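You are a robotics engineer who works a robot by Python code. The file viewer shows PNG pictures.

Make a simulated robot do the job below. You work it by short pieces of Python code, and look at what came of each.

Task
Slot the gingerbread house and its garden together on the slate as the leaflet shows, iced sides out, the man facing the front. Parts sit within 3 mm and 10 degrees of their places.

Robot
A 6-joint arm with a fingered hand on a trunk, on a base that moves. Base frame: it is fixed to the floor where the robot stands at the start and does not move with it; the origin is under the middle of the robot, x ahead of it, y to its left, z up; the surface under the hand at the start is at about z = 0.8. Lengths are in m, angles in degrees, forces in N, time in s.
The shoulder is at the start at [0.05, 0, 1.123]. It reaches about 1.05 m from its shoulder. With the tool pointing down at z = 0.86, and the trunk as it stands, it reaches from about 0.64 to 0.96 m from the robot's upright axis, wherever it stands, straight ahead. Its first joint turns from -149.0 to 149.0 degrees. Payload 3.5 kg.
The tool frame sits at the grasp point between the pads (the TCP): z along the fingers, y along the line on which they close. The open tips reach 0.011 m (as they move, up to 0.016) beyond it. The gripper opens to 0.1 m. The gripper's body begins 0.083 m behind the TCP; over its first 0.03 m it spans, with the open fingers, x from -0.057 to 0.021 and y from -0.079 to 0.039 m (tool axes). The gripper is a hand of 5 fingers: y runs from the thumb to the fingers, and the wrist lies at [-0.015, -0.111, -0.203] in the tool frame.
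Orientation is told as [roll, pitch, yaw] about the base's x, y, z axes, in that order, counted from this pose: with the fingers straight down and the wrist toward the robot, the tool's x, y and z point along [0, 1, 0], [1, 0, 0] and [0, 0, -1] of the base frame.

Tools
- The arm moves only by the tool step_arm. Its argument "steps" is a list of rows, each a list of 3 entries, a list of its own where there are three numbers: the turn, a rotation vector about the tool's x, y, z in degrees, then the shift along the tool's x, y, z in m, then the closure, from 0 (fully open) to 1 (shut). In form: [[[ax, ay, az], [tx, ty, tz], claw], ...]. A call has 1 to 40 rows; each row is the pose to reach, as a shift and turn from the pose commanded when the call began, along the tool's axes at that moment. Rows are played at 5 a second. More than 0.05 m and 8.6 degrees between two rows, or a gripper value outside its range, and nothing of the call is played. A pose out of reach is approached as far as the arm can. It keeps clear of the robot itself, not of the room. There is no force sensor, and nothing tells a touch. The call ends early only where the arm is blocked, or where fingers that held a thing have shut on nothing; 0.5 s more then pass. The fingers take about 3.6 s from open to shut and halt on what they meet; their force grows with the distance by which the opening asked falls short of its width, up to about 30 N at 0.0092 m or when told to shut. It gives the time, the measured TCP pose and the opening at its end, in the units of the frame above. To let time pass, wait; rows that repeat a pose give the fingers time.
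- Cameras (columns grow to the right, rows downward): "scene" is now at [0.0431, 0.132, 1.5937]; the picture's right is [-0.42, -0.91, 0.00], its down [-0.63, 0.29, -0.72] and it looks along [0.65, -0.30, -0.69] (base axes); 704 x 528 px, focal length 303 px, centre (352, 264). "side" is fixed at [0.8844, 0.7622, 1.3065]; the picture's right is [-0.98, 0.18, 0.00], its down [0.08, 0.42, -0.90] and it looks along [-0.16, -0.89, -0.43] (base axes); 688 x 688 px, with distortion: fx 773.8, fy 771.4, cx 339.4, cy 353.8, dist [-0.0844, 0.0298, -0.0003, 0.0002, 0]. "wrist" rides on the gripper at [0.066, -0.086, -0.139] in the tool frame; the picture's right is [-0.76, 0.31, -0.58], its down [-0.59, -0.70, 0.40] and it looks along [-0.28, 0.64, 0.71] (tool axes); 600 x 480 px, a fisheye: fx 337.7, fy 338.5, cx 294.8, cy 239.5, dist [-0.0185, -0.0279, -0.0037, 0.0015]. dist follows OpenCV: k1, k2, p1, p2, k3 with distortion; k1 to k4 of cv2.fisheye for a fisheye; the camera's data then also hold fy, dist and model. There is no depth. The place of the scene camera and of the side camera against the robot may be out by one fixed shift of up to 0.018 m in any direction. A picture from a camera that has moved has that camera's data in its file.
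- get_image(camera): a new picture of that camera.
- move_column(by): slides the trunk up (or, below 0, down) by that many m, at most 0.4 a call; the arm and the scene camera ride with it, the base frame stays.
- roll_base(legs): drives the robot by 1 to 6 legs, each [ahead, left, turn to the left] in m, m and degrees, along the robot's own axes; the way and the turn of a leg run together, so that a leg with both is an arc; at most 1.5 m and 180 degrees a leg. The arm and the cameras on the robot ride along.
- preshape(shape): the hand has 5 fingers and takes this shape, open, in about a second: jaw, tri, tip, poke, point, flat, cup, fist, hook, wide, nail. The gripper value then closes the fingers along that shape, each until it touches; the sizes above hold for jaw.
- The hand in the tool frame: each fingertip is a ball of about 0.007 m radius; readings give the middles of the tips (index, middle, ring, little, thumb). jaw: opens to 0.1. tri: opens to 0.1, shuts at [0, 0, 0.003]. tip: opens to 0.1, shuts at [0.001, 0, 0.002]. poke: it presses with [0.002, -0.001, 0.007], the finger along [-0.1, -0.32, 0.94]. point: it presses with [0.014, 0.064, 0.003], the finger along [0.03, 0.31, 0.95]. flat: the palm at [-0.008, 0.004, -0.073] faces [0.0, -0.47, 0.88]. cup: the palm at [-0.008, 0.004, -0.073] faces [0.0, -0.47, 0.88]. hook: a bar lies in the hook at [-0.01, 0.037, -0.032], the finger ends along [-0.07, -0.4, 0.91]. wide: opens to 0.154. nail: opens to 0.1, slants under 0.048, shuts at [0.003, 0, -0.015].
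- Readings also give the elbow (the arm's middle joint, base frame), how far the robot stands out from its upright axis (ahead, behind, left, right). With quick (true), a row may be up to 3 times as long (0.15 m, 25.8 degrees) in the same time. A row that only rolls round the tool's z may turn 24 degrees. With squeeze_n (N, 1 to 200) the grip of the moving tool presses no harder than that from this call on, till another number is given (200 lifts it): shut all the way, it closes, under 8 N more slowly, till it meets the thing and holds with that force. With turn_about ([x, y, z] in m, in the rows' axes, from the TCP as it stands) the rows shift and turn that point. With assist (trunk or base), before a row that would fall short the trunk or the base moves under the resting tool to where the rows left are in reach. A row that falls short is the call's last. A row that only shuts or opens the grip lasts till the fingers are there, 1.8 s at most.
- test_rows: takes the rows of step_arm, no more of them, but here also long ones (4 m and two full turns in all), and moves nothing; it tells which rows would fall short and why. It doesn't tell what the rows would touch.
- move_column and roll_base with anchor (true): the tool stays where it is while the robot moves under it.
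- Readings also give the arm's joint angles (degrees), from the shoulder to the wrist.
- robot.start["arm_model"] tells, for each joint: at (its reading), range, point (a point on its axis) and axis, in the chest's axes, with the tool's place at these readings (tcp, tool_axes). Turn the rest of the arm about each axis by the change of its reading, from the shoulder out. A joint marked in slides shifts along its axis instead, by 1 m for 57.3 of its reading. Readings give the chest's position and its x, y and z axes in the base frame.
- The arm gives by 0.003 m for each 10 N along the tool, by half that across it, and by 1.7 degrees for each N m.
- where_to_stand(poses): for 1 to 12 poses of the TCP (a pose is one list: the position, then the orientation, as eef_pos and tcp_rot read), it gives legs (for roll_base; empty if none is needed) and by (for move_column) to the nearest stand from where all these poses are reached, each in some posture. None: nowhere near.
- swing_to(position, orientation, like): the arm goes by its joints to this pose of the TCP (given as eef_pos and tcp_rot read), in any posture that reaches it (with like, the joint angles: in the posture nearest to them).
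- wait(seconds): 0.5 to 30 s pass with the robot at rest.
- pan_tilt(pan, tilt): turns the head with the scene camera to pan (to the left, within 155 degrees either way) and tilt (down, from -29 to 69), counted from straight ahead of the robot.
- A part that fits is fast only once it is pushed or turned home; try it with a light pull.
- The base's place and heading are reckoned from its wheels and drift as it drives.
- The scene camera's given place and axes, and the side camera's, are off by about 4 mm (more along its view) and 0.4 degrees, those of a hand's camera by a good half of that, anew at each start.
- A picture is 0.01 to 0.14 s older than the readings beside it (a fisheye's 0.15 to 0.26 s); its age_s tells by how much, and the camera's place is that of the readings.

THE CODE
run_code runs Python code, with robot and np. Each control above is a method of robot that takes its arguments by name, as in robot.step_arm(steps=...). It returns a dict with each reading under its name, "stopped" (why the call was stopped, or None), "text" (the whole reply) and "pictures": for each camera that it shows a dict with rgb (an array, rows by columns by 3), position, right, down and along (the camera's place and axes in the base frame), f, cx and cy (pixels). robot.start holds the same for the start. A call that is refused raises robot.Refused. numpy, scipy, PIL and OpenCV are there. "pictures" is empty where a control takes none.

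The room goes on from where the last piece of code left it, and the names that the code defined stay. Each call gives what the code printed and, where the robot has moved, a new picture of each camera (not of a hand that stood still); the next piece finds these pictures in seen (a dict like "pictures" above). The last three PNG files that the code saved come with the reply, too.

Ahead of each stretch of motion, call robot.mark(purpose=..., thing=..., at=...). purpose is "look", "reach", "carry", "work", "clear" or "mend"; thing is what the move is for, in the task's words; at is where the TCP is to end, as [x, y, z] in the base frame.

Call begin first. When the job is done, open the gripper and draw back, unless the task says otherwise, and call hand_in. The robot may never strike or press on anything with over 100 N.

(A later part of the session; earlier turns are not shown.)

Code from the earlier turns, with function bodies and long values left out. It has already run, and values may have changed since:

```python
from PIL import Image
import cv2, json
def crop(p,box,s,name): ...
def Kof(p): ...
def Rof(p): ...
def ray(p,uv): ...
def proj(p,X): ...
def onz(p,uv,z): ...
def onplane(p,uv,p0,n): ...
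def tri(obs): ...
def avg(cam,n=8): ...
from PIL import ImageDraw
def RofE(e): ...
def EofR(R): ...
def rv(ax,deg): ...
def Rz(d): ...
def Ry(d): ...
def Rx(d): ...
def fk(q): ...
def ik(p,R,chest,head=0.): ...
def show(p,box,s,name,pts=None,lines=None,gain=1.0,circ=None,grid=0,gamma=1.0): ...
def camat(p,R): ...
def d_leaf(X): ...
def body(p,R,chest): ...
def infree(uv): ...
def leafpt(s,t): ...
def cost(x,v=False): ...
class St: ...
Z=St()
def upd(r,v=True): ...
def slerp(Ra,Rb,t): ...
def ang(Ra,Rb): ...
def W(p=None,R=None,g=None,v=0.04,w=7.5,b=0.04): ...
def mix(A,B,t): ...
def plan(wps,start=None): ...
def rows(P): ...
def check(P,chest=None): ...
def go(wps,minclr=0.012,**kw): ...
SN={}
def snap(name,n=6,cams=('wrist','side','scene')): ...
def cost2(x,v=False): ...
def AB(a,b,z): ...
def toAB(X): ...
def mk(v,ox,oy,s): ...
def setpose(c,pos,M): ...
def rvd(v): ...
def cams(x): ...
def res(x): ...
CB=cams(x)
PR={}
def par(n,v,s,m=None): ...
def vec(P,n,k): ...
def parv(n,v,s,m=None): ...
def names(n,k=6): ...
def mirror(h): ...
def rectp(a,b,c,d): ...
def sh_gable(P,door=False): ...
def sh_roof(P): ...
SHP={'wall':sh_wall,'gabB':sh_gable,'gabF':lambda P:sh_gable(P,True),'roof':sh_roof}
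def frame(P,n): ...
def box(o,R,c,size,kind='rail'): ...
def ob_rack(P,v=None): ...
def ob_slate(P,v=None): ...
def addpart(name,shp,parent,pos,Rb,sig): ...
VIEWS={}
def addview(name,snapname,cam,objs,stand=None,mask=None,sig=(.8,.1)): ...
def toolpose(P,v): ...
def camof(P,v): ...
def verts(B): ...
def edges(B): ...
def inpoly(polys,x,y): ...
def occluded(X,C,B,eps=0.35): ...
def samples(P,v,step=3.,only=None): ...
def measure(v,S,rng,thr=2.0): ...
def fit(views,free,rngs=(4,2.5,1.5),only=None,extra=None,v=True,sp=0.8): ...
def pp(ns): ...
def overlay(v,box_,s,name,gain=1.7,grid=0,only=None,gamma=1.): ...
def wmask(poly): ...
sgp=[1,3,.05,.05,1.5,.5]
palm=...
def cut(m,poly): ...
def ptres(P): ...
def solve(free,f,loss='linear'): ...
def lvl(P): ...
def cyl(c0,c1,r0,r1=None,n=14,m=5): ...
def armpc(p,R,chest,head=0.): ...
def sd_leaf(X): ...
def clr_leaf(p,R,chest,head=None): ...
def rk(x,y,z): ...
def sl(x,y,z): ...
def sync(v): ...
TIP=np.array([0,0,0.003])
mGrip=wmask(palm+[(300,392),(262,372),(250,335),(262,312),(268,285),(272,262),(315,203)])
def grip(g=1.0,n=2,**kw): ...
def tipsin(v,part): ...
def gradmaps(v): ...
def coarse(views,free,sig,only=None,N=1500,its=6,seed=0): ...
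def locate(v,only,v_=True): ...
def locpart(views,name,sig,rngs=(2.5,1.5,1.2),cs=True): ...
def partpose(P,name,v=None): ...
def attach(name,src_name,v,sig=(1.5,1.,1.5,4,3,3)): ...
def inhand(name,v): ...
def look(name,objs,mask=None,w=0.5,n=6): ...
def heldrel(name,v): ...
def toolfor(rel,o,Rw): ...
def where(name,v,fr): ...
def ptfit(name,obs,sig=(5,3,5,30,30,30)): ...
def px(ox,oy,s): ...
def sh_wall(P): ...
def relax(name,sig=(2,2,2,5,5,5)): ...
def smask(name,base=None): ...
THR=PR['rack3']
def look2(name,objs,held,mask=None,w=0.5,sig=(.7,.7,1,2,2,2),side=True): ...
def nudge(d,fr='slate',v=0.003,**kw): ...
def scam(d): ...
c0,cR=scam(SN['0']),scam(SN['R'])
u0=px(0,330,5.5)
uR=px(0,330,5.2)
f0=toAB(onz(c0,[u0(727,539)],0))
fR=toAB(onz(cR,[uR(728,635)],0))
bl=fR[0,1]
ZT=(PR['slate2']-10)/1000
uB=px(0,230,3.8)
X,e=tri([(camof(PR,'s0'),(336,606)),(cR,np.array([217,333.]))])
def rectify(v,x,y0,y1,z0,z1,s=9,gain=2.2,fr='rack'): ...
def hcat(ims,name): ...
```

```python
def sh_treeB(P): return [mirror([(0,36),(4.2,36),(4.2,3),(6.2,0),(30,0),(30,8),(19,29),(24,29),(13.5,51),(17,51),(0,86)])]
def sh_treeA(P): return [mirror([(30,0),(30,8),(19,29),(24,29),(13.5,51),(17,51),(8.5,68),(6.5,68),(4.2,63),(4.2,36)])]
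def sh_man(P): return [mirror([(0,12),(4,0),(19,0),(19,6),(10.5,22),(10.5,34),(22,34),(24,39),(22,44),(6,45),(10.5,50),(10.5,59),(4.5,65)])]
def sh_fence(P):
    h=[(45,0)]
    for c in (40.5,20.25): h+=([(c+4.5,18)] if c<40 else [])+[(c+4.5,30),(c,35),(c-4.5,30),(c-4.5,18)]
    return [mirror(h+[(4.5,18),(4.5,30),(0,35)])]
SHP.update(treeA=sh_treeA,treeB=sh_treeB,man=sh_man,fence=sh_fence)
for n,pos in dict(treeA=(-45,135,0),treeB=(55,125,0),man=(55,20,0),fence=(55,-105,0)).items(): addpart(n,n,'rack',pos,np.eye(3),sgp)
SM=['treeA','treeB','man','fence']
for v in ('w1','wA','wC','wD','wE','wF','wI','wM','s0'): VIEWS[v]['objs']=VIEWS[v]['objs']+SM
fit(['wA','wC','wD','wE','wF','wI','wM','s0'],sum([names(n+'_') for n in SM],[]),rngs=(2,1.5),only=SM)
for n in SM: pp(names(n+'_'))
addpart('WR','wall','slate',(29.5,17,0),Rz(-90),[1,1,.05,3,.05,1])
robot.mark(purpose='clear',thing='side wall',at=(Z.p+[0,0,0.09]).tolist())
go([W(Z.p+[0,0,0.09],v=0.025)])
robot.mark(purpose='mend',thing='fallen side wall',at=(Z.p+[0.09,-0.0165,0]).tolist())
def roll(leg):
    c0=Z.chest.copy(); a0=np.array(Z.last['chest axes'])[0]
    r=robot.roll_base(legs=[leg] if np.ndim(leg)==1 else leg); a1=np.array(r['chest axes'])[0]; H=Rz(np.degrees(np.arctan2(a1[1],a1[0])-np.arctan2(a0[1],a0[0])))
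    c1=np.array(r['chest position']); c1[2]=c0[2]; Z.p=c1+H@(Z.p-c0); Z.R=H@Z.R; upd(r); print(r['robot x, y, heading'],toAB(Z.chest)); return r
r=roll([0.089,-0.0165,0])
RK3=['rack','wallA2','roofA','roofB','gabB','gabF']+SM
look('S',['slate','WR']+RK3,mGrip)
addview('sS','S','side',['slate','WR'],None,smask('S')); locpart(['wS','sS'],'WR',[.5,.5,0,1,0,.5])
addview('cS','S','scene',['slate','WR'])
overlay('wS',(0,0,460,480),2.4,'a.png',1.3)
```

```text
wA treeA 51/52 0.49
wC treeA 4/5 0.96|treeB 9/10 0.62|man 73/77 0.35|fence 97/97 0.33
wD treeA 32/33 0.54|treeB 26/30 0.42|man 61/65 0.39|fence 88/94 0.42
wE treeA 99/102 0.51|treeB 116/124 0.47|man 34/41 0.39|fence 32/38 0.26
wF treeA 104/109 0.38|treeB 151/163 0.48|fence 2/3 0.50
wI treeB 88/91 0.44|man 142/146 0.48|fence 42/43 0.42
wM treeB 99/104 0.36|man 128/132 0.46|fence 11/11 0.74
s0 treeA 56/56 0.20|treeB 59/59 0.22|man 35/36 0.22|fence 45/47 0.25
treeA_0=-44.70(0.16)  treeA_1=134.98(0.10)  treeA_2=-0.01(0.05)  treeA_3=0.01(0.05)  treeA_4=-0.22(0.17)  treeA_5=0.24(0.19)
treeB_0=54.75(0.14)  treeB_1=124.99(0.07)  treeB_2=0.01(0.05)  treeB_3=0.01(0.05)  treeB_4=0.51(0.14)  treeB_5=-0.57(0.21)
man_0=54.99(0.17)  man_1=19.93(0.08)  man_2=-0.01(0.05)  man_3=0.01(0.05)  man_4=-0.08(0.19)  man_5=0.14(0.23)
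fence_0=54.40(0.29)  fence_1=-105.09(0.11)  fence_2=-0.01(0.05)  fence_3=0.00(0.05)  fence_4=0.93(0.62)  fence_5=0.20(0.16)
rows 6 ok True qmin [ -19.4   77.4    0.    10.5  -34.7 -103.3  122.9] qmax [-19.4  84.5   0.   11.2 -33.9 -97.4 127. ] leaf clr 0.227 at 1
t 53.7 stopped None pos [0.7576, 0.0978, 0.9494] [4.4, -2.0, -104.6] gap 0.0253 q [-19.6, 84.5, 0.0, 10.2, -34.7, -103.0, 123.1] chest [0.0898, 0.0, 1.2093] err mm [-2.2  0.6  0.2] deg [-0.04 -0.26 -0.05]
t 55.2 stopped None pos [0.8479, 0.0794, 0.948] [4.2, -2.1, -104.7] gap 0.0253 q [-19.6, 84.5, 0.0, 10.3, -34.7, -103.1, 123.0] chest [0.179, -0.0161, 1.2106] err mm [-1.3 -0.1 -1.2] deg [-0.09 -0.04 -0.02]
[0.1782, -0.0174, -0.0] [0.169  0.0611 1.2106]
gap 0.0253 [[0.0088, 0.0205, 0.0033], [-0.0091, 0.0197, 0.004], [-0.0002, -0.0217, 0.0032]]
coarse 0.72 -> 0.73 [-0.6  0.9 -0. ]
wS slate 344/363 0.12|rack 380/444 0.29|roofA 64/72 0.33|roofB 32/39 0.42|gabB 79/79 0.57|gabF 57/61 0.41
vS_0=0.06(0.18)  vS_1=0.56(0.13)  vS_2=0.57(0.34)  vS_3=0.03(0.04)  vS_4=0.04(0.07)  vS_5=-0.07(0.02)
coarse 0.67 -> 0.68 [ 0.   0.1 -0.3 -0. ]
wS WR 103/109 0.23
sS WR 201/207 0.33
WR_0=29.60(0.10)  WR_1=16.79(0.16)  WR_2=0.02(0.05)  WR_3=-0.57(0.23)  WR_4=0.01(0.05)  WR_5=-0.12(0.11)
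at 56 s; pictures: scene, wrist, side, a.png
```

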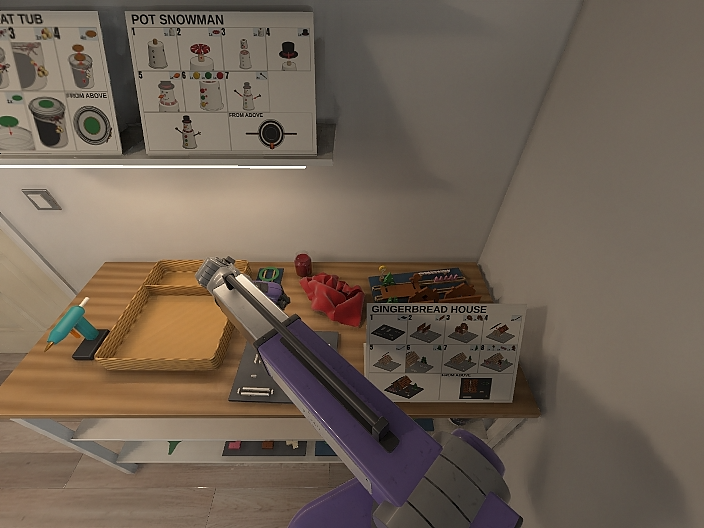

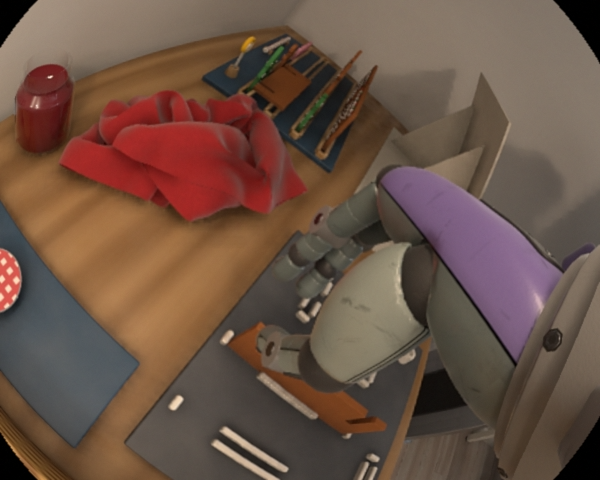

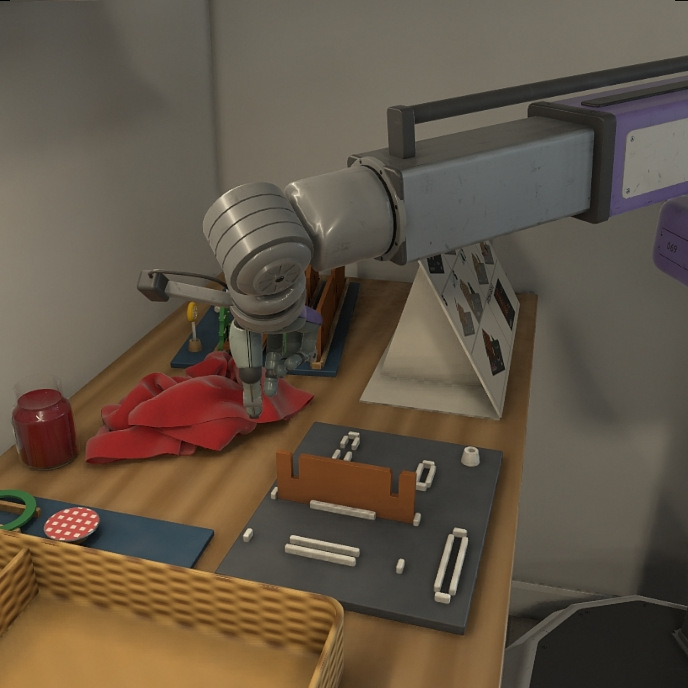

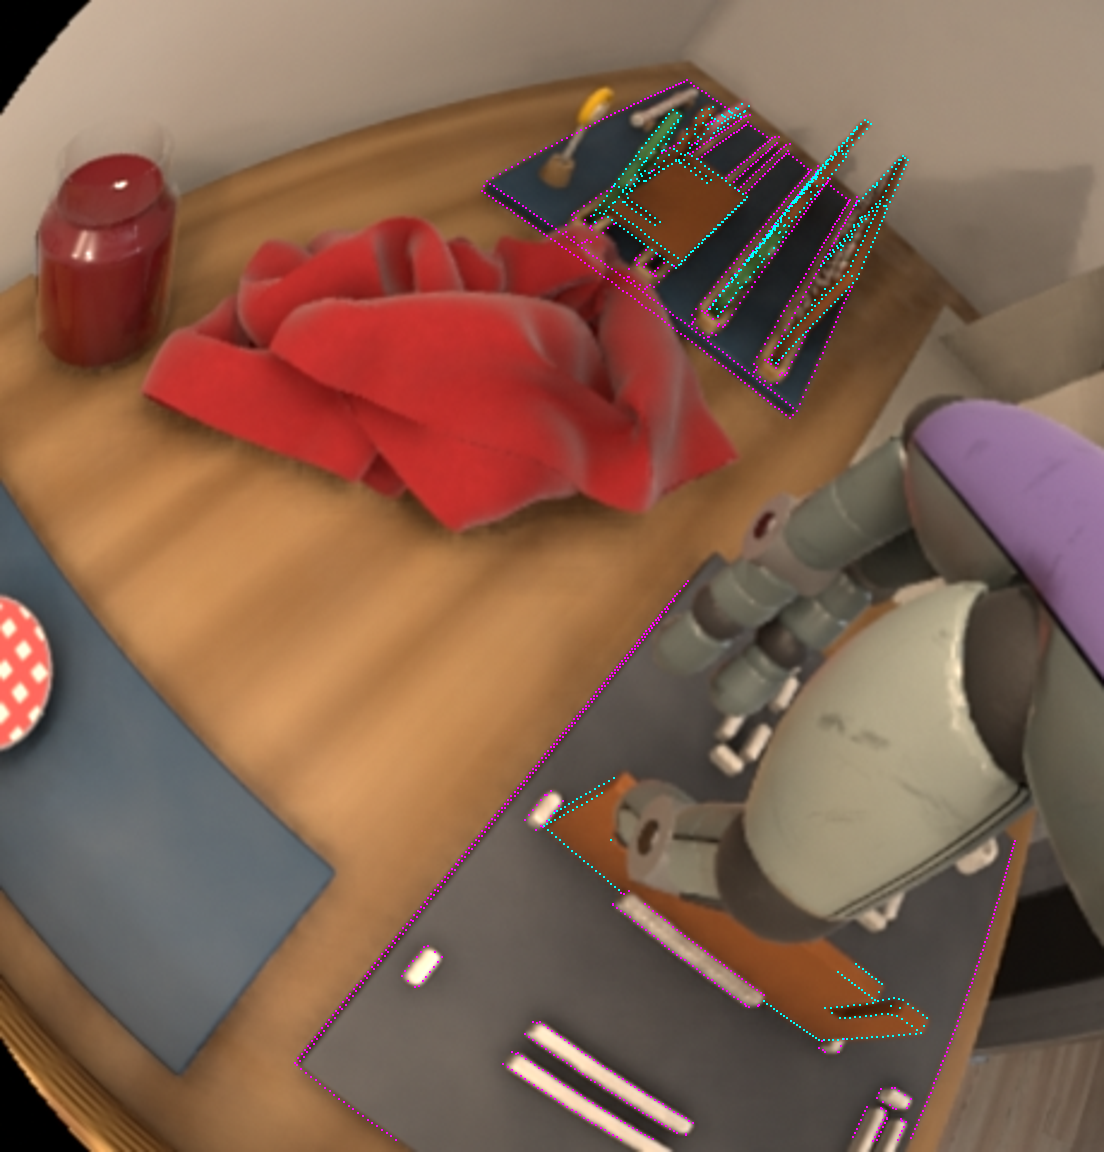

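```python
sync('wS')
YW=THR+182
Rg=RofE([0,3.3,YW]); pg=rk(17.6,85.5,14.2)-Rg@TIP
robot.mark(purpose='mend',thing='fallen side wall',at=pg.tolist())
wp=[W(AB(0.80,0.33,0.985),RofE([0,6,-15]),b=0.2,w=7.8),W(AB(0.86,0.17,0.985),RofE([0,12,75]),g=0.5,b=0.2,w=7.8),W(rk(18,88,140),RofE([0,14,YW]),g=0.29,b=0.02,w=7.8),W(rk(18,85.5,72),RofE([0,8,YW]),v=0.015)]
P=plan(wp); print(len(P)); check(P)
# keep it within one call
wp[2]['w']=8.2;wp[1]['w']=8.2;wp[0]['w']=8.2;wp[3]['v']=0.02
P=plan(wp); print(len(P),max(ang(P[i][1],P[i+1][1]) for i in range(len(P)-1))); print(robot.test_rows(steps=rows(P[:40]))['text'])
```

```text
sync [-2.04  0.42 -0.9 ] [-0.03  0.04 -0.01]
41
rows 41 ok False qmin [ -19.3   81.6    0.     3.5  -37.6 -110.7 -177.7] qmax [ 28.2  89.4   0.   16.9  25.8 -57.6 173.5] leaf clr 0.042 at 40
39 8.066879877489692
would fall short: row 24, 25, 26, 27, 28, 29, 30, 31, 32, 33 (row 24: joint 5 at its end (1 is at the shoulder); short by 0.004 m and 109.0 degrees; another posture of the arm reaches the last pose; with assist the robot looks for a place from which the rows are in reach)
fingertips at the last pose, as now bent (base frame): [[0.801, -0.377, 0.874], [0.806, -0.36, 0.874], [0.839, -0.354, 0.924], [0.839, -0.344, 0.931], [0.843, -0.379, 0.881]]
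at 56 s; pictures: scene, wrist, side
```

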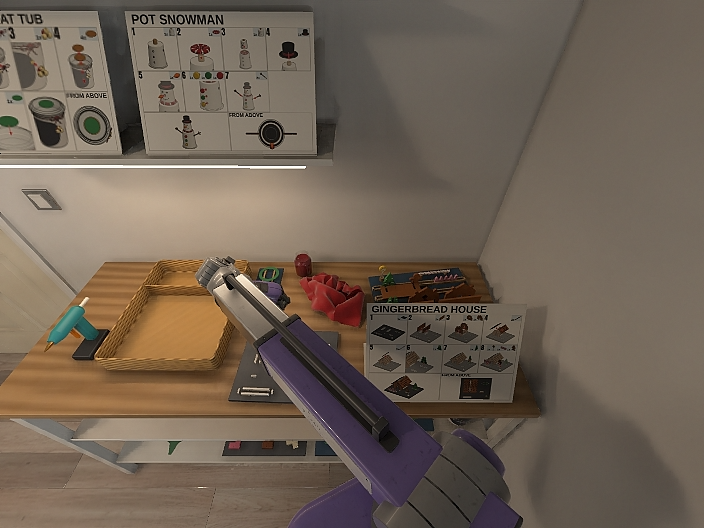

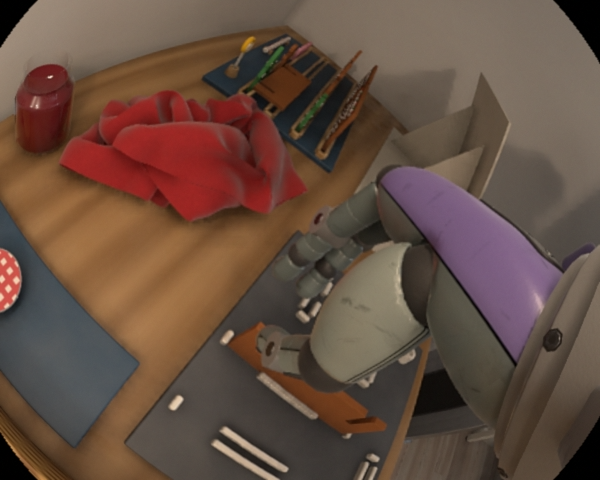

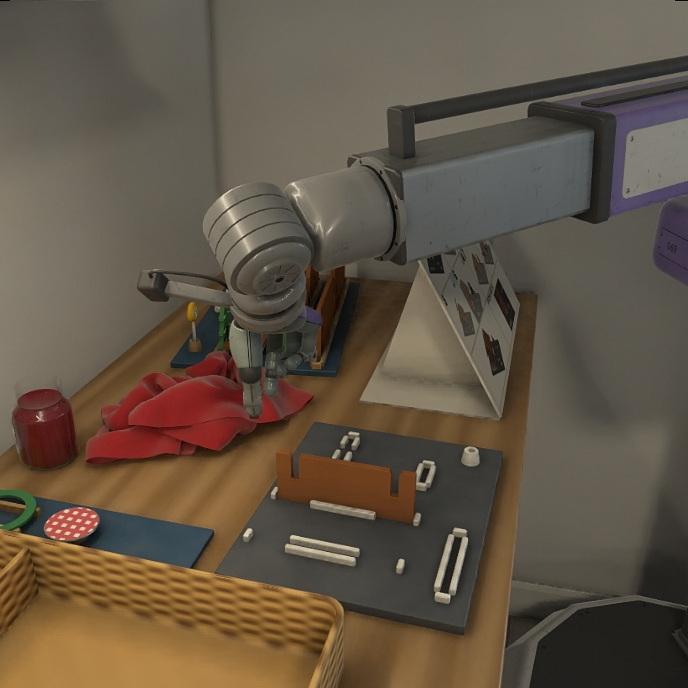

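```python
wp=[W(rk(18,92,135),RofE([0,14,YW]),g=0.29,b=0.025),W(rk(18,85.5,72),RofE([0,8,YW]),v=0.015)]
P=plan(wp); print(robot.test_rows(steps=rows(P))['text'])
r=go(wp)
m70=wmask(palm+[(300,420),(250,412),(228,385),(235,362),(295,352),(322,290),(303,268),(280,245),(320,192)])
look('T',RK3,m70,w=0.5); locpart(['wT'],'wallA2',[.5,.5,0,0,0,.5])
def toolin(v,fr='rack'):
    p,R=toolpose(PR,v); o,Rr=frame(PR,fr); print('tip mid in',fr,np.round(Rr.T@(p+R@TIP*1000-o),1),'E',np.round(EofR(Rr.T@R),1),'tips',np.round(((p+np.array(SN[VIEWS[v]['snap']]['r']['fingertips'])@R.T*1000-o)@Rr),1).tolist())
toolin('wT')
overlay('wT',(60,80,460,480),3,'a.png',1.9); show(SN['T']['side'],(170,200,350,380),6,'b.png',gain=1.8,grid=10)
```

```text
every row is in reach
fingertips at the last pose, as now bent (base frame): [[0.801, -0.377, 0.874], [0.806, -0.36, 0.874], [0.839, -0.354, 0.924], [0.839, -0.344, 0.931], [0.843, -0.379, 0.881]]
rows 19 ok True qmin [ -18.8   81.6    0.    10.1  -34.3 -109.8  123.8] qmax [  28.    86.5    0.    16.9   -6.  -103.4  165.9] leaf clr 0.042 at 18
t 60.5 stopped None pos [0.8224, -0.3726, 0.8811] [-0.4, 8.1, 165.3] gap 0.0702 q [28.0, 81.7, 0.0, 16.9, -6.7, -109.9, 165.7] chest [0.1783, -0.0181, 1.2096] err mm [ 0.3 -0.3  0.5] deg [ 0.36 -0.2  -0.01]
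gap 0.0702 [[0.0085, 0.0422, 0.004], [-0.0091, 0.0422, 0.003], [0.0004, -0.0439, 0.0034]]
coarse 0.62 -> 0.65 [ 0.  -0.5 -0.9]
wT rack 433/452 0.19|roofA 80/81 0.11|roofB 109/126 0.16|gabB 213/285 0.34|gabF 178/206 0.29
vT_0=0.63(0.12)  vT_1=-0.50(0.11)  vT_2=-0.32(0.12)  vT_3=0.02(0.05)  vT_4=0.08(0.06)  vT_5=-0.07(0.04)
coarse 0.77 -> 0.80 [-0.5 -0.2 -0. ]
wT wallA2 159/165 0.10
wallA2_0=-8.67(0.26)  wallA2_1=83.76(0.17)  wallA2_2=14.35(0.50)  wallA2_3=-0.45(0.57)  wallA2_4=-0.99(0.81)  wallA2_5=-0.62(0.24)
tip mid in rack [19.  84.6 69.1] E [  -0.4    8.  -178.1] tips [[-22.3, 74.7, 62.1], [-23.1, 92.3, 63.2], [29.0, 107.9, 115.3], [26.2, 117.1, 123.0], [62.5, 85.7, 74.8]]
at 61 s; pictures: scene, wrist, side, a.png, b.png
```

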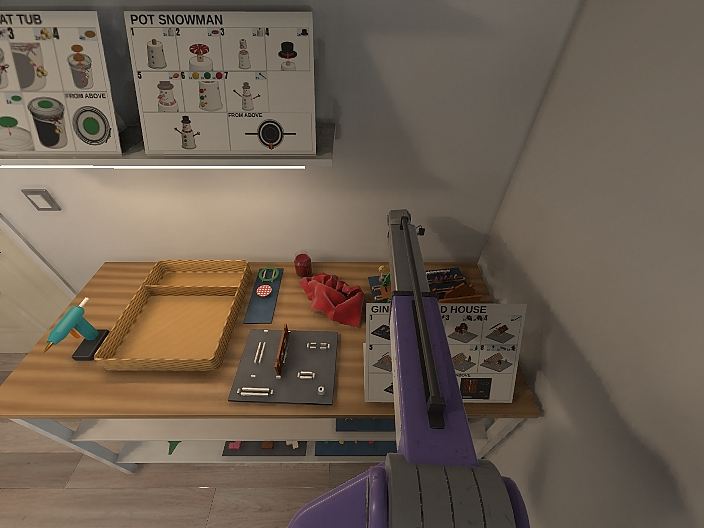

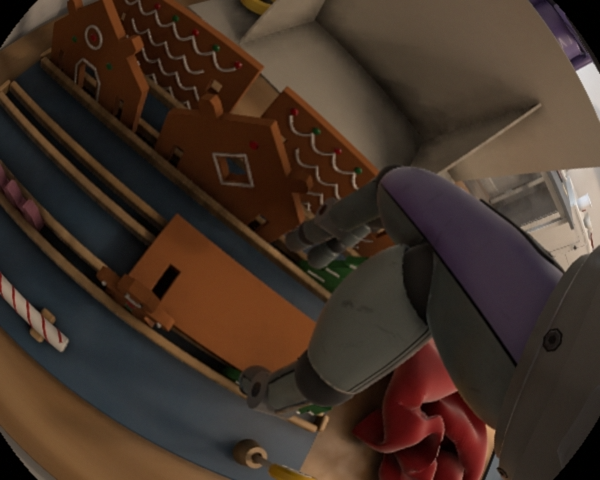

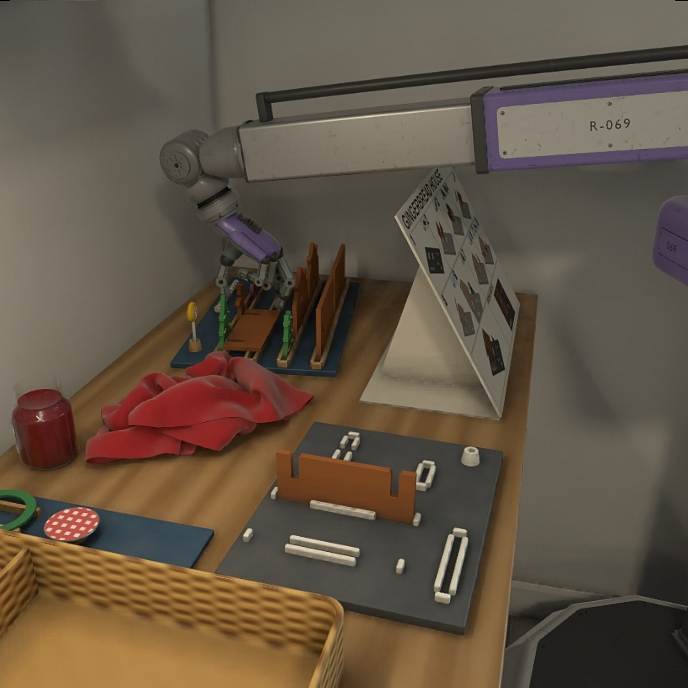

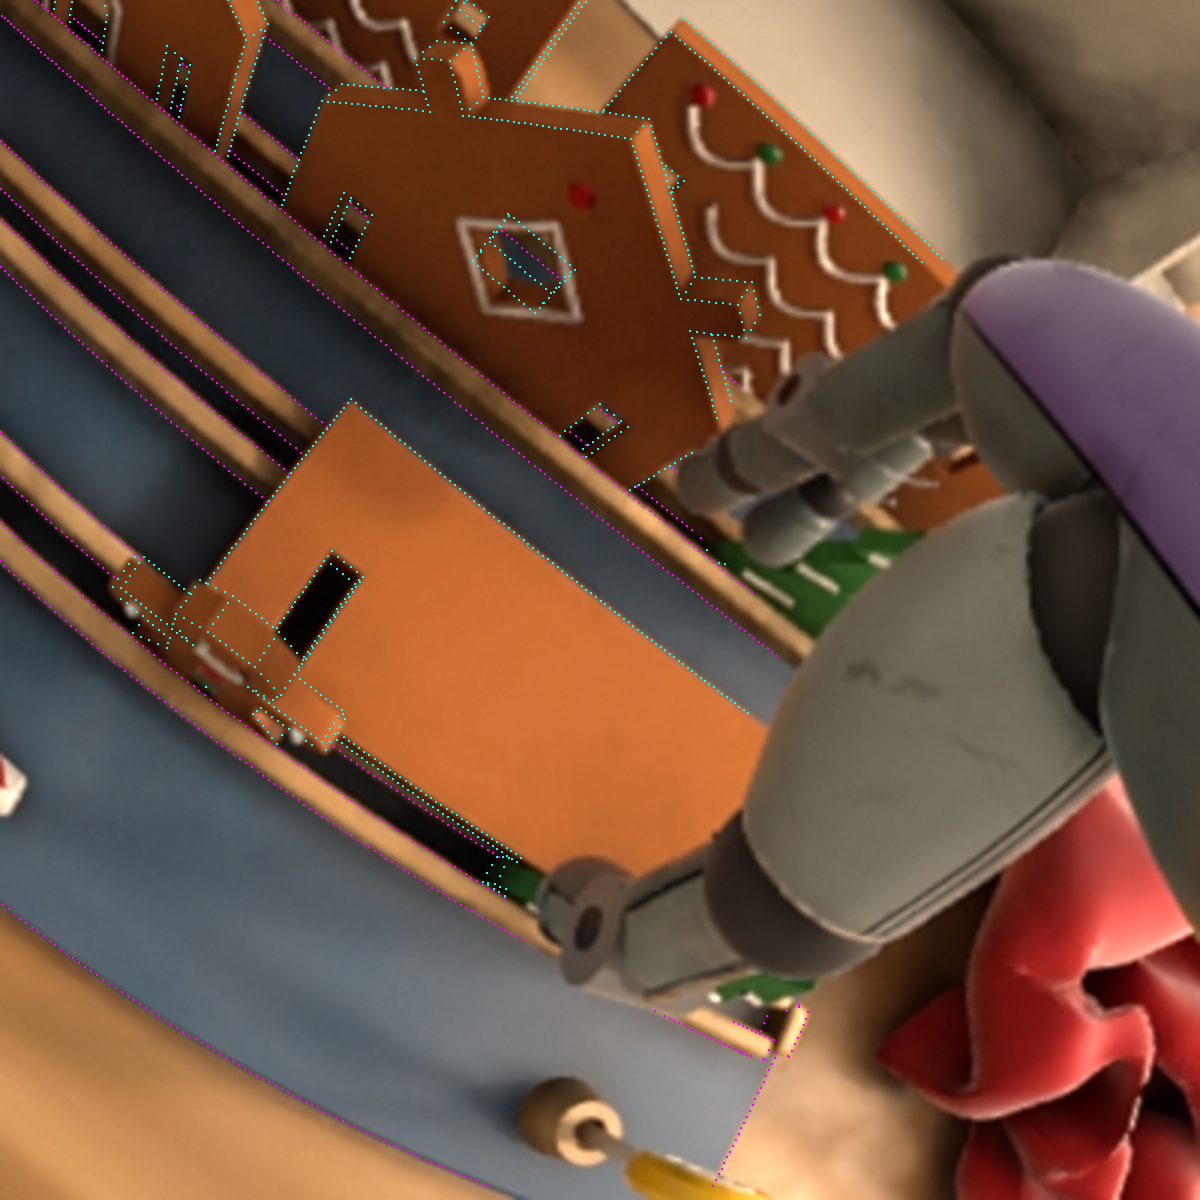

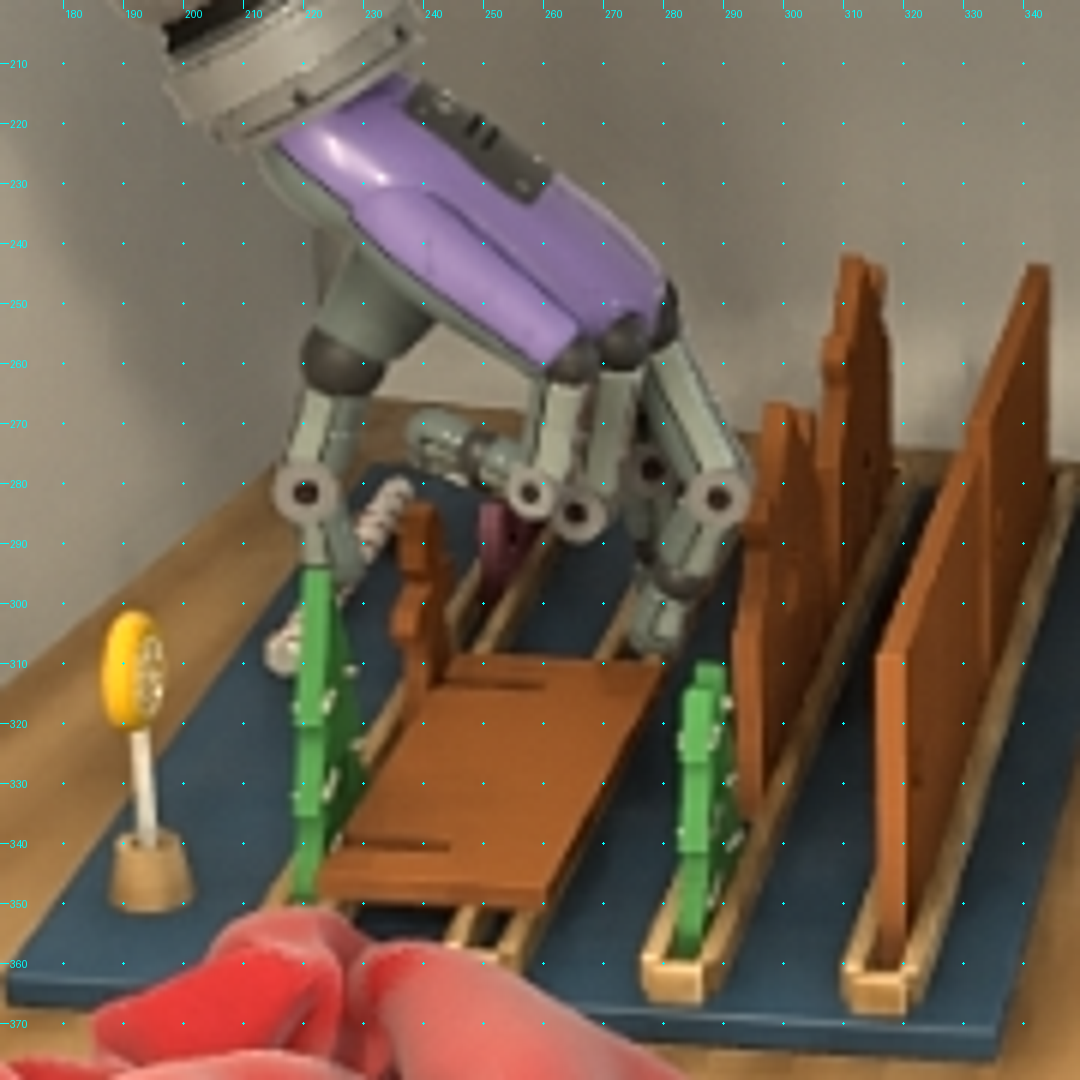

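```python
def sh_gable(P,door=False):
    w,h,a=P['gw'],P['gh'],P['ga']; s=np.array([w,h-a]); s=s/np.linalg.norm(s); n=np.array([-s[1],s[0]]); A=np.array([0,a]); c=P['gc']; k=P['gsw']/2; e,f=P['gch'],P['cd']
    t0=A+s*(P['td']+P['tw']/2); t1=A+s*(P['td']-P['tw']/2); b=P['tb']
    half=[(c-k-e,0),(c-k,f),(c-k,P['ghs']),(c+k,P['ghs']),(c+k,f),(c+k+e,0),(w,0),(w,h),t0,t0+n*(P['th']-b),t0+n*P['th']-s*b,t1+n*P['th']+s*b,t1+n*(P['th']-b),t1,A]
    if door: return [mirror([(0,P['da']),(P['dw'],P['dh']),(P['dw'],0)]+half)]
    m=(P['w0']+P['w1'])/2
    return [mirror(half),np.array([(0,P['w0']),(P['ww'],m),(0,P['w1']),(-P['ww'],m)])]
SHP['gabB']=sh_gable; par('gch',2,.5); par('tb',1,1); par('da',40,5); par('dh',30,5); par('dw',10,3); par('w0',42,4); par('w1',64,4); par('ww',11,3)
GD=['gh','ga','ghs','td','tw','th','tb','ww','w0','w1','da','dh','dw','rH','hw','hd','hh']
P2=sum([names(k+'_') for k in ('roofA','roofB','gabB','gabF','wallA2')],[])
fit(['wT','wA','wC','wD','wE','wF','wI','wM','s0'],GD+P2+sum([names('v'+k+'_') for k in 'TACDEFIM'],[]),rngs=(2.5,1.5,1.2),v=False); pp(GD); pp(names('wallA2_')); toolin('wT')
hcat([rectify('wT',-41.5,-45,85,0,110,5.5),rectify('wT',-41.5,-175,-50,0,110,5.5)],'c.png')
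sync('wT')
Rg=RofE([0,3.3,YW]); pg=rk(17.3,85,16.2)-Rg@TIP
go([W(pg+[0,0,0.012],Rg,v=0.012,b=0.006),W(pg,v=0.004)],minclr=0.007)
look('U',RK3,m70,w=0.5); toolin('wU'); relax('wallA2',[3,3,.3,.3,.5,2]); locpart(['wU'],'wallA2',[1.5,.5,0,0,0,.5])
overlay('wU',(120,180,400,460),4.2,'a.png',1.9); show(SN['U']['side'],(170,130,500,380),4,'b.png',gain=1.8,grid=20)
```

```text
gh=52.33(0.17)  ga=99.45(0.12)  ghs=31.88(0.41)  td=39.88(0.08)  tw=8.14(0.11)  th=12.06(0.09)  tb=0.05(0.07)  ww=13.42(0.50)  w0=36.95(0.45)  w1=66.20(0.58)  da=42.39(1.18)  dh=28.16(1.14)  dw=11.33(0.27)  rH=84.13(0.13)  hw=9.37(0.27)  hd=36.92(0.32)  hh=10.75(0.53)
wallA2_0=-9.12(0.05)  wallA2_1=84.14(0.07)  wallA2_2=14.25(0.17)  wallA2_3=0.02(0.10)  wallA2_4=0.16(0.21)  wallA2_5=-0.80(0.06)
tip mid in rack [18.5 84.8 68.8] E [  -0.3    8.1 -178. ] tips [[-22.8, 74.9, 61.8], [-23.6, 92.4, 62.9], [28.4, 108.2, 115.0], [25.6, 117.3, 122.7], [62.0, 86.0, 74.6]]
sync [-0.16 -0.68 -0.23] [ 0.27 -0.18  0.07]
rows 9 ok True qmin [  27.7   77.5    0.    17.    -7.7 -111.   165.8] qmax [  28.    81.4    0.    18.4   -6.7 -109.9  166.4] leaf clr 0.009 at 8
t 62.9 stopped None pos [0.8215, -0.3732, 0.8288] [0.4, 3.4, 165.3] gap 0.0702 q [27.5, 77.7, 0.0, 18.4, -8.0, -110.2, 166.5] chest [0.1784, -0.0181, 1.2096] err mm [ 0.4 -0.7  1. ] deg [-0.41  0.   -0.08]
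gap 0.0702 [[0.0085, 0.0422, 0.004], [-0.0091, 0.0422, 0.003], [-0.0002, -0.0432, 0.0041]]
coarse 0.62 -> 0.68 [-1.2 -0.1 -0.3]
wU rack 362/369 0.22|roofA 98/99 0.13|roofB 42/49 0.36|gabB 289/358 0.33|gabF 146/158 0.30
vU_0=-0.97(0.09)  vU_1=-0.19(0.08)  vU_2=-0.17(0.09)  vU_3=-0.08(0.04)  vU_4=-0.07(0.06)  vU_5=-0.07(0.04)
tip mid in rack [17.3 84.6 17.3] E [   0.4    3.7 -178. ] tips [[-24.4, 74.7, 13.6], [-25.1, 92.2, 14.5], [30.8, 108.7, 62.2], [28.6, 117.9, 69.9], [60.5, 86.3, 19.0]]
coarse 0.74 -> 0.75 [-0.  -0.   0.2]
wU wallA2 130/131 0.17
wallA2_0=-9.02(0.20)  wallA2_1=83.78(0.12)  wallA2_2=14.08(0.25)  wallA2_3=0.06(0.25)  wallA2_4=-0.14(0.36)  wallA2_5=-0.67(0.21)
at 63 s; pictures: scene, wrist, side, c.png, a.png, b.png
```

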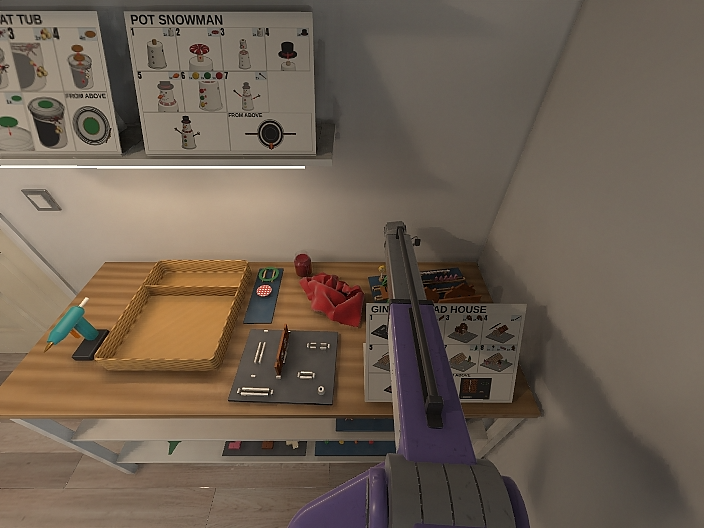

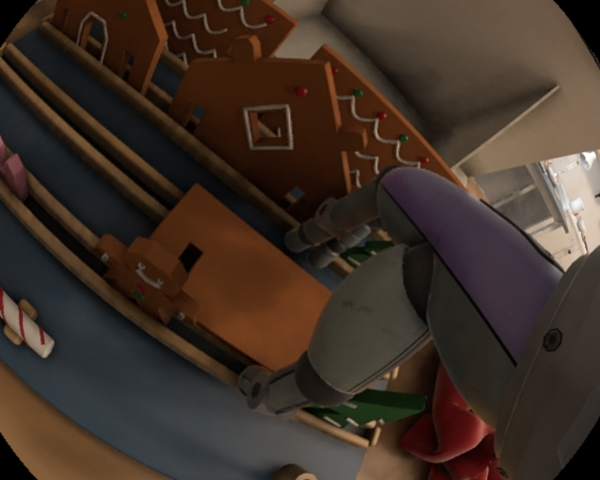

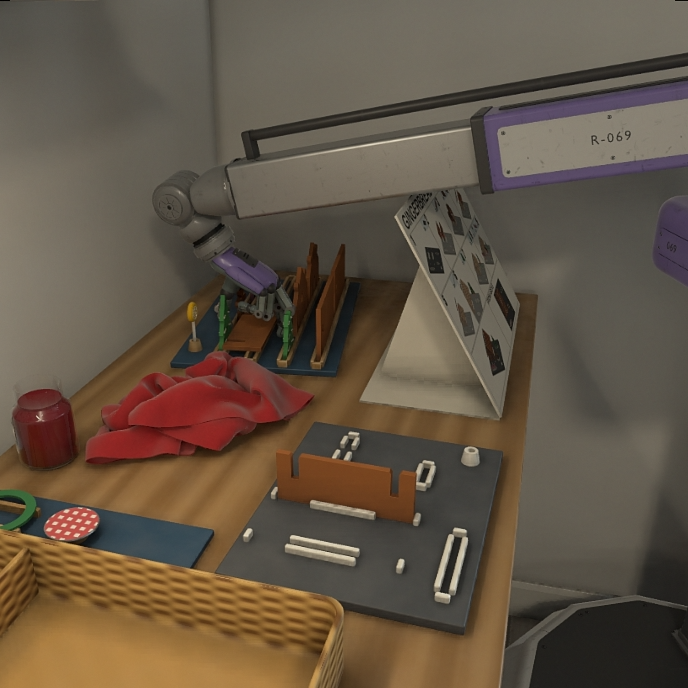

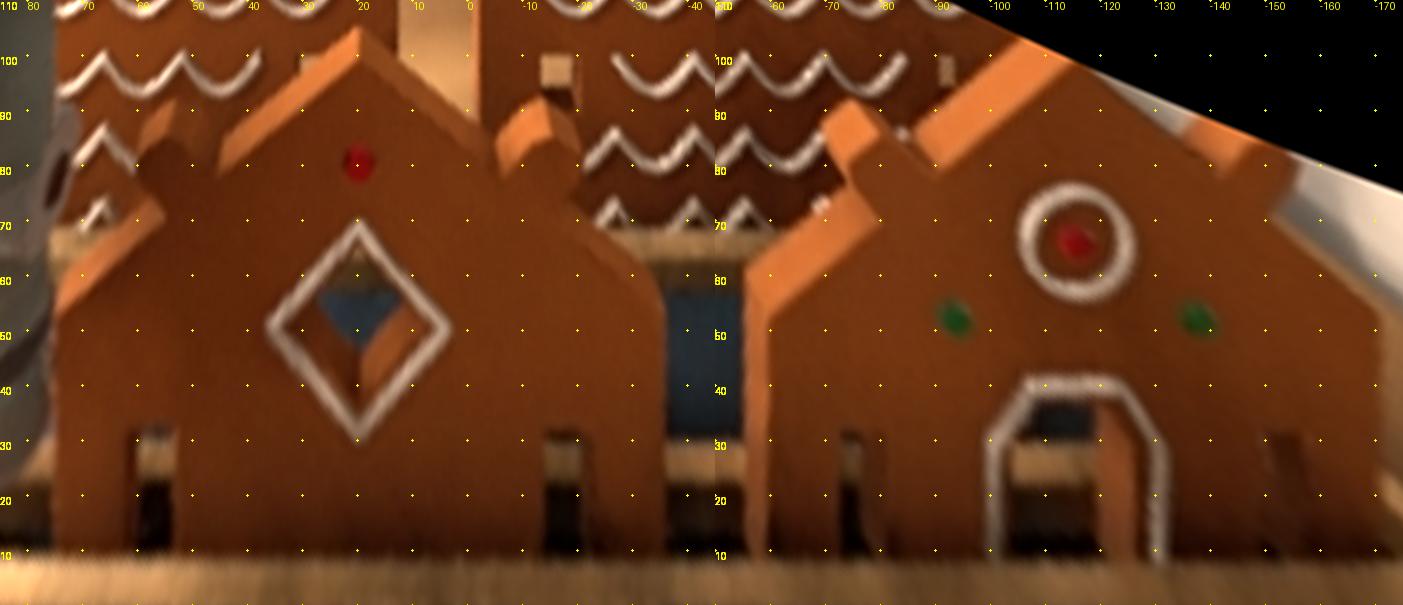

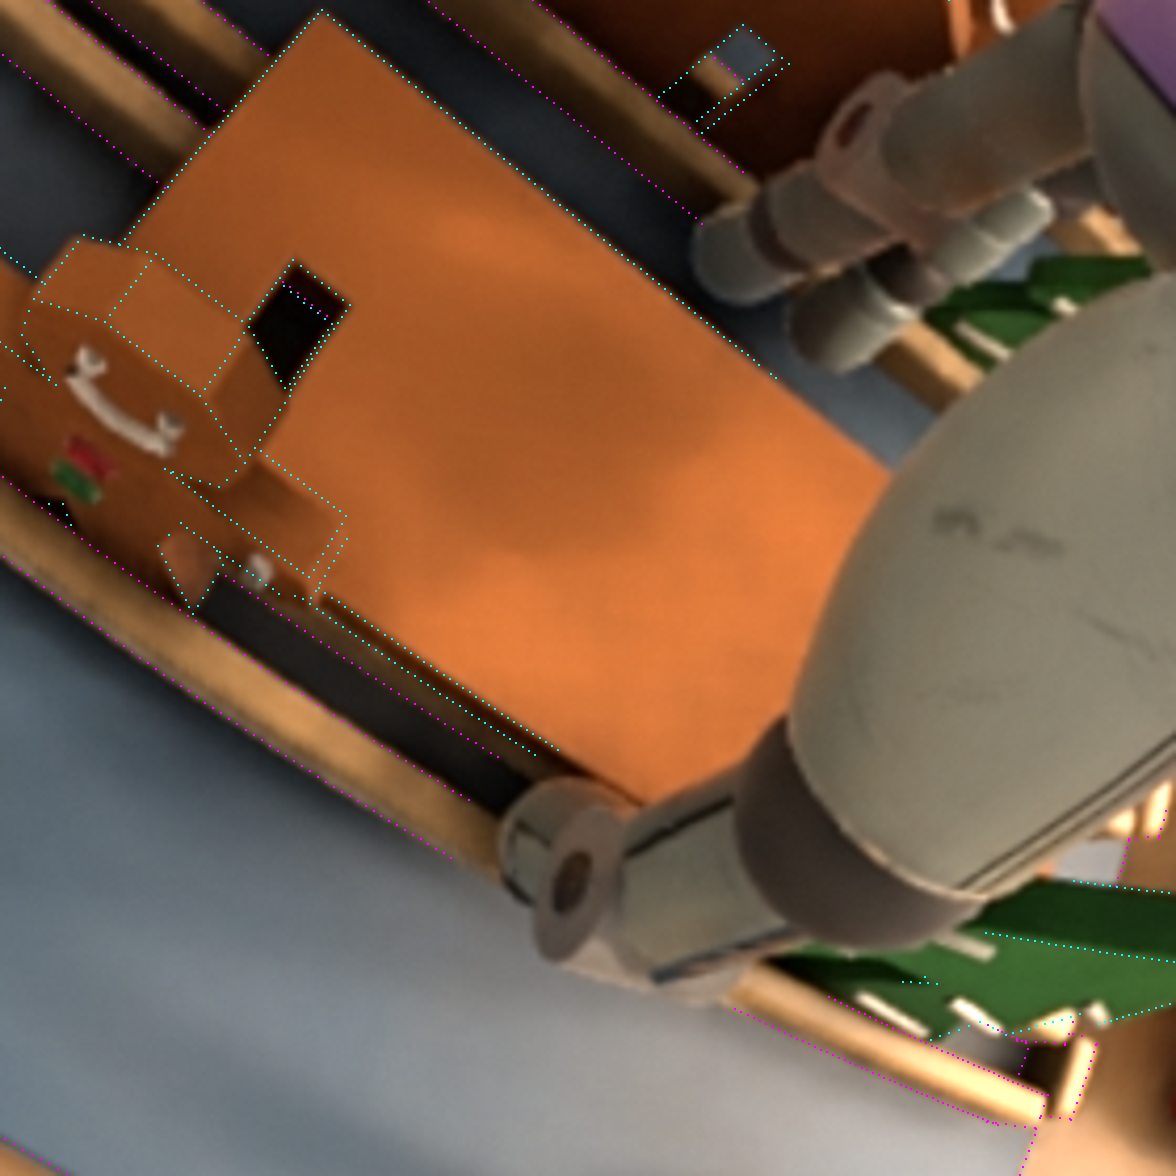

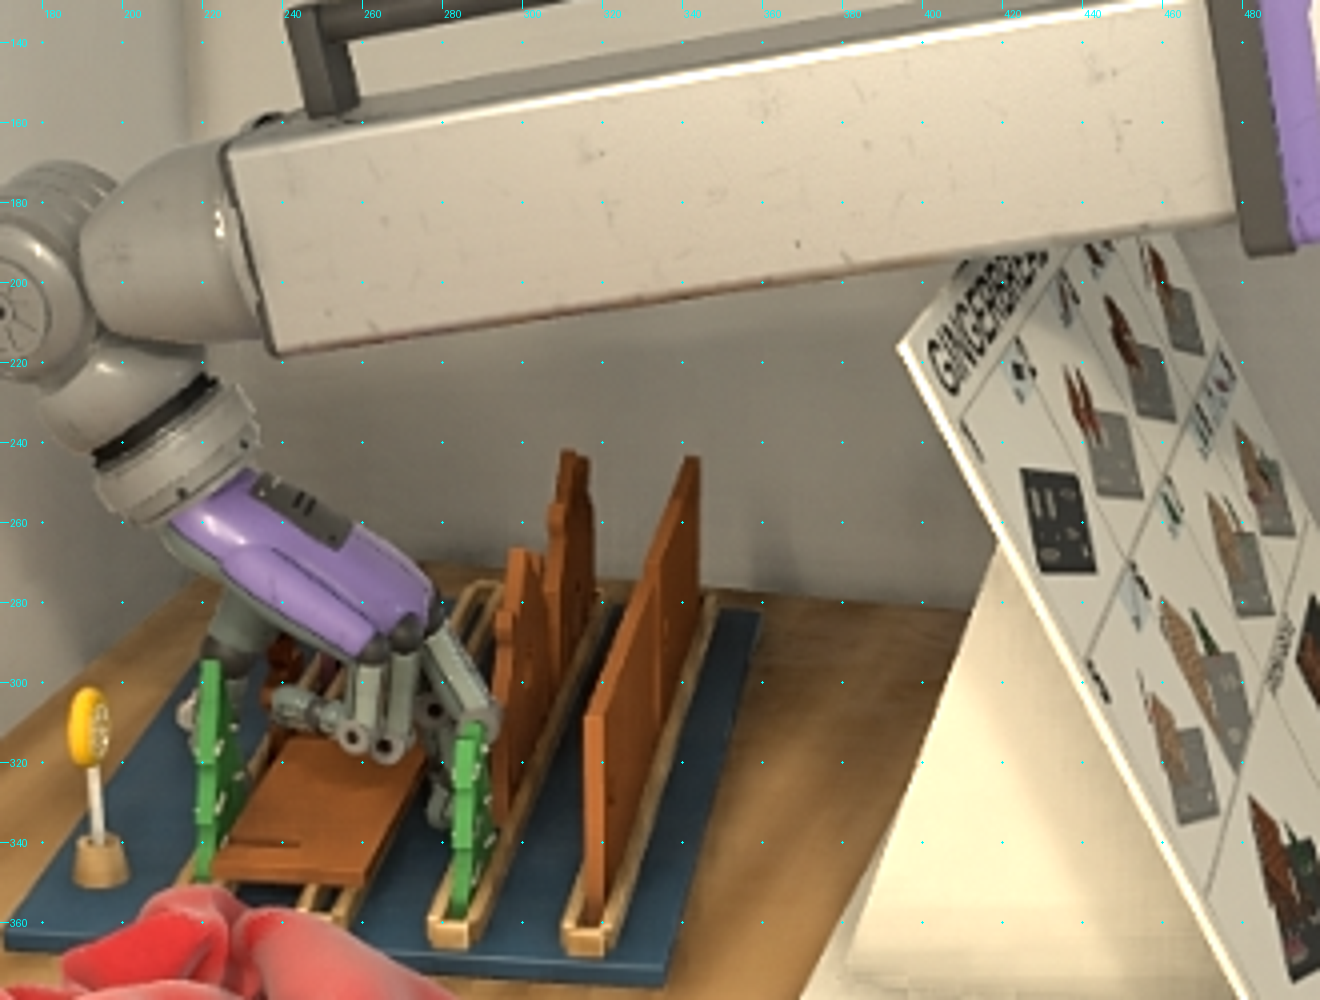

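```python
sync('wU')
go([W(Z.p+[0,0,-0.003],g=0.39,v=0.0015)],minclr=0.005,squeeze_n=8)
r=grip(1.0,2)
m60=wmask(palm+[(300,415),(255,405),(234,378),(240,355),(298,345),(322,290),(303,275),(278,250),(318,195)])
look('V',RK3,m60,w=0); toolin('wV'); relax('wallA2',[3,3,1,1,2,2]); locpart(['wV'],'wallA2',[2.5,.5,0,0,0,1.5]); tipsin('wV','wallA2')
overlay('wV',(120,180,400,460),4.2,'a.png',1.9)
```

```text
sync [-0.08 -0.33  1.07] [-0.53 -0.31 -0.01]
rows 4 ok True qmin [  27.6   77.4    0.    18.3   -7.9 -109.9  166.6] qmax [  27.6   77.6    0.    18.4   -7.9 -109.8  166.7] leaf clr 0.007 at 3
t 65.0 stopped None pos [0.8231, -0.3724, 0.8265] [0.5, 3.4, 165.3] gap 0.0582 q [27.5, 77.5, 0.0, 18.5, -8.0, -110.2, 166.5] chest [0.1782, -0.018, 1.2096] err mm [2.  0.5 0.7] deg [ 0.02  0.34 -0.08]
t 65.9 stopped None pos [0.8208, -0.3735, 0.8258] [0.5, 3.3, 165.3] gap 0.0564 q [27.5, 77.4, 0.0, 18.5, -8.0, -110.2, 166.5] chest [0.1784, -0.0181, 1.2096] err mm [-0.3 -0.6 -0. ] deg [ 0.04  0.44 -0.08]
[[0.0091, 0.0343, 0.0048], [-0.009, 0.0337, 0.0035], [-0.0235, -0.0179, -0.054], [-0.0316, -0.0171, -0.0619], [0.0004, -0.0359, 0.0028]]
gap 0.0564 [[0.0091, 0.0343, 0.0048], [-0.009, 0.0337, 0.0035], [0.0004, -0.0359, 0.0028]]
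coarse 0.63 -> 0.66 [ 0.2  0.3 -0.5]
wV rack 364/369 0.20|roofA 105/105 0.14|roofB 39/45 0.62|gabB 305/365 0.33|gabF 134/152 0.29
vV_0=0.21(0.09)  vV_1=0.38(0.08)  vV_2=-0.47(0.09)  vV_3=-0.04(0.04)  vV_4=-0.15(0.06)  vV_5=-0.04(0.04)
tip mid in rack [17.9 84.9 13.7] E [   0.4    3.5 -178. ] tips [[-15.8, 74.6, 9.9], [-15.9, 92.8, 11.1], [31.5, 109.3, 71.6], [30.0, 117.4, 79.4], [53.8, 85.8, 16.1]]
coarse 0.53 -> 0.75 [-2.8 -0.   0.4]
wV wallA2 119/125 0.16
wallA2_0=-11.95(0.41)  wallA2_1=83.55(0.15)  wallA2_2=13.82(0.62)  wallA2_3=-0.07(0.48)  wallA2_4=-0.25(0.59)  wallA2_5=-0.15(0.25)
tips in part frame (idx,mid,thumb) [[3.9, -8.9, -3.9], [2.7, 9.2, -4.0], [-2.0, 2.4, 65.7]]
at 66 s; pictures: scene, wrist, side, a.png
```

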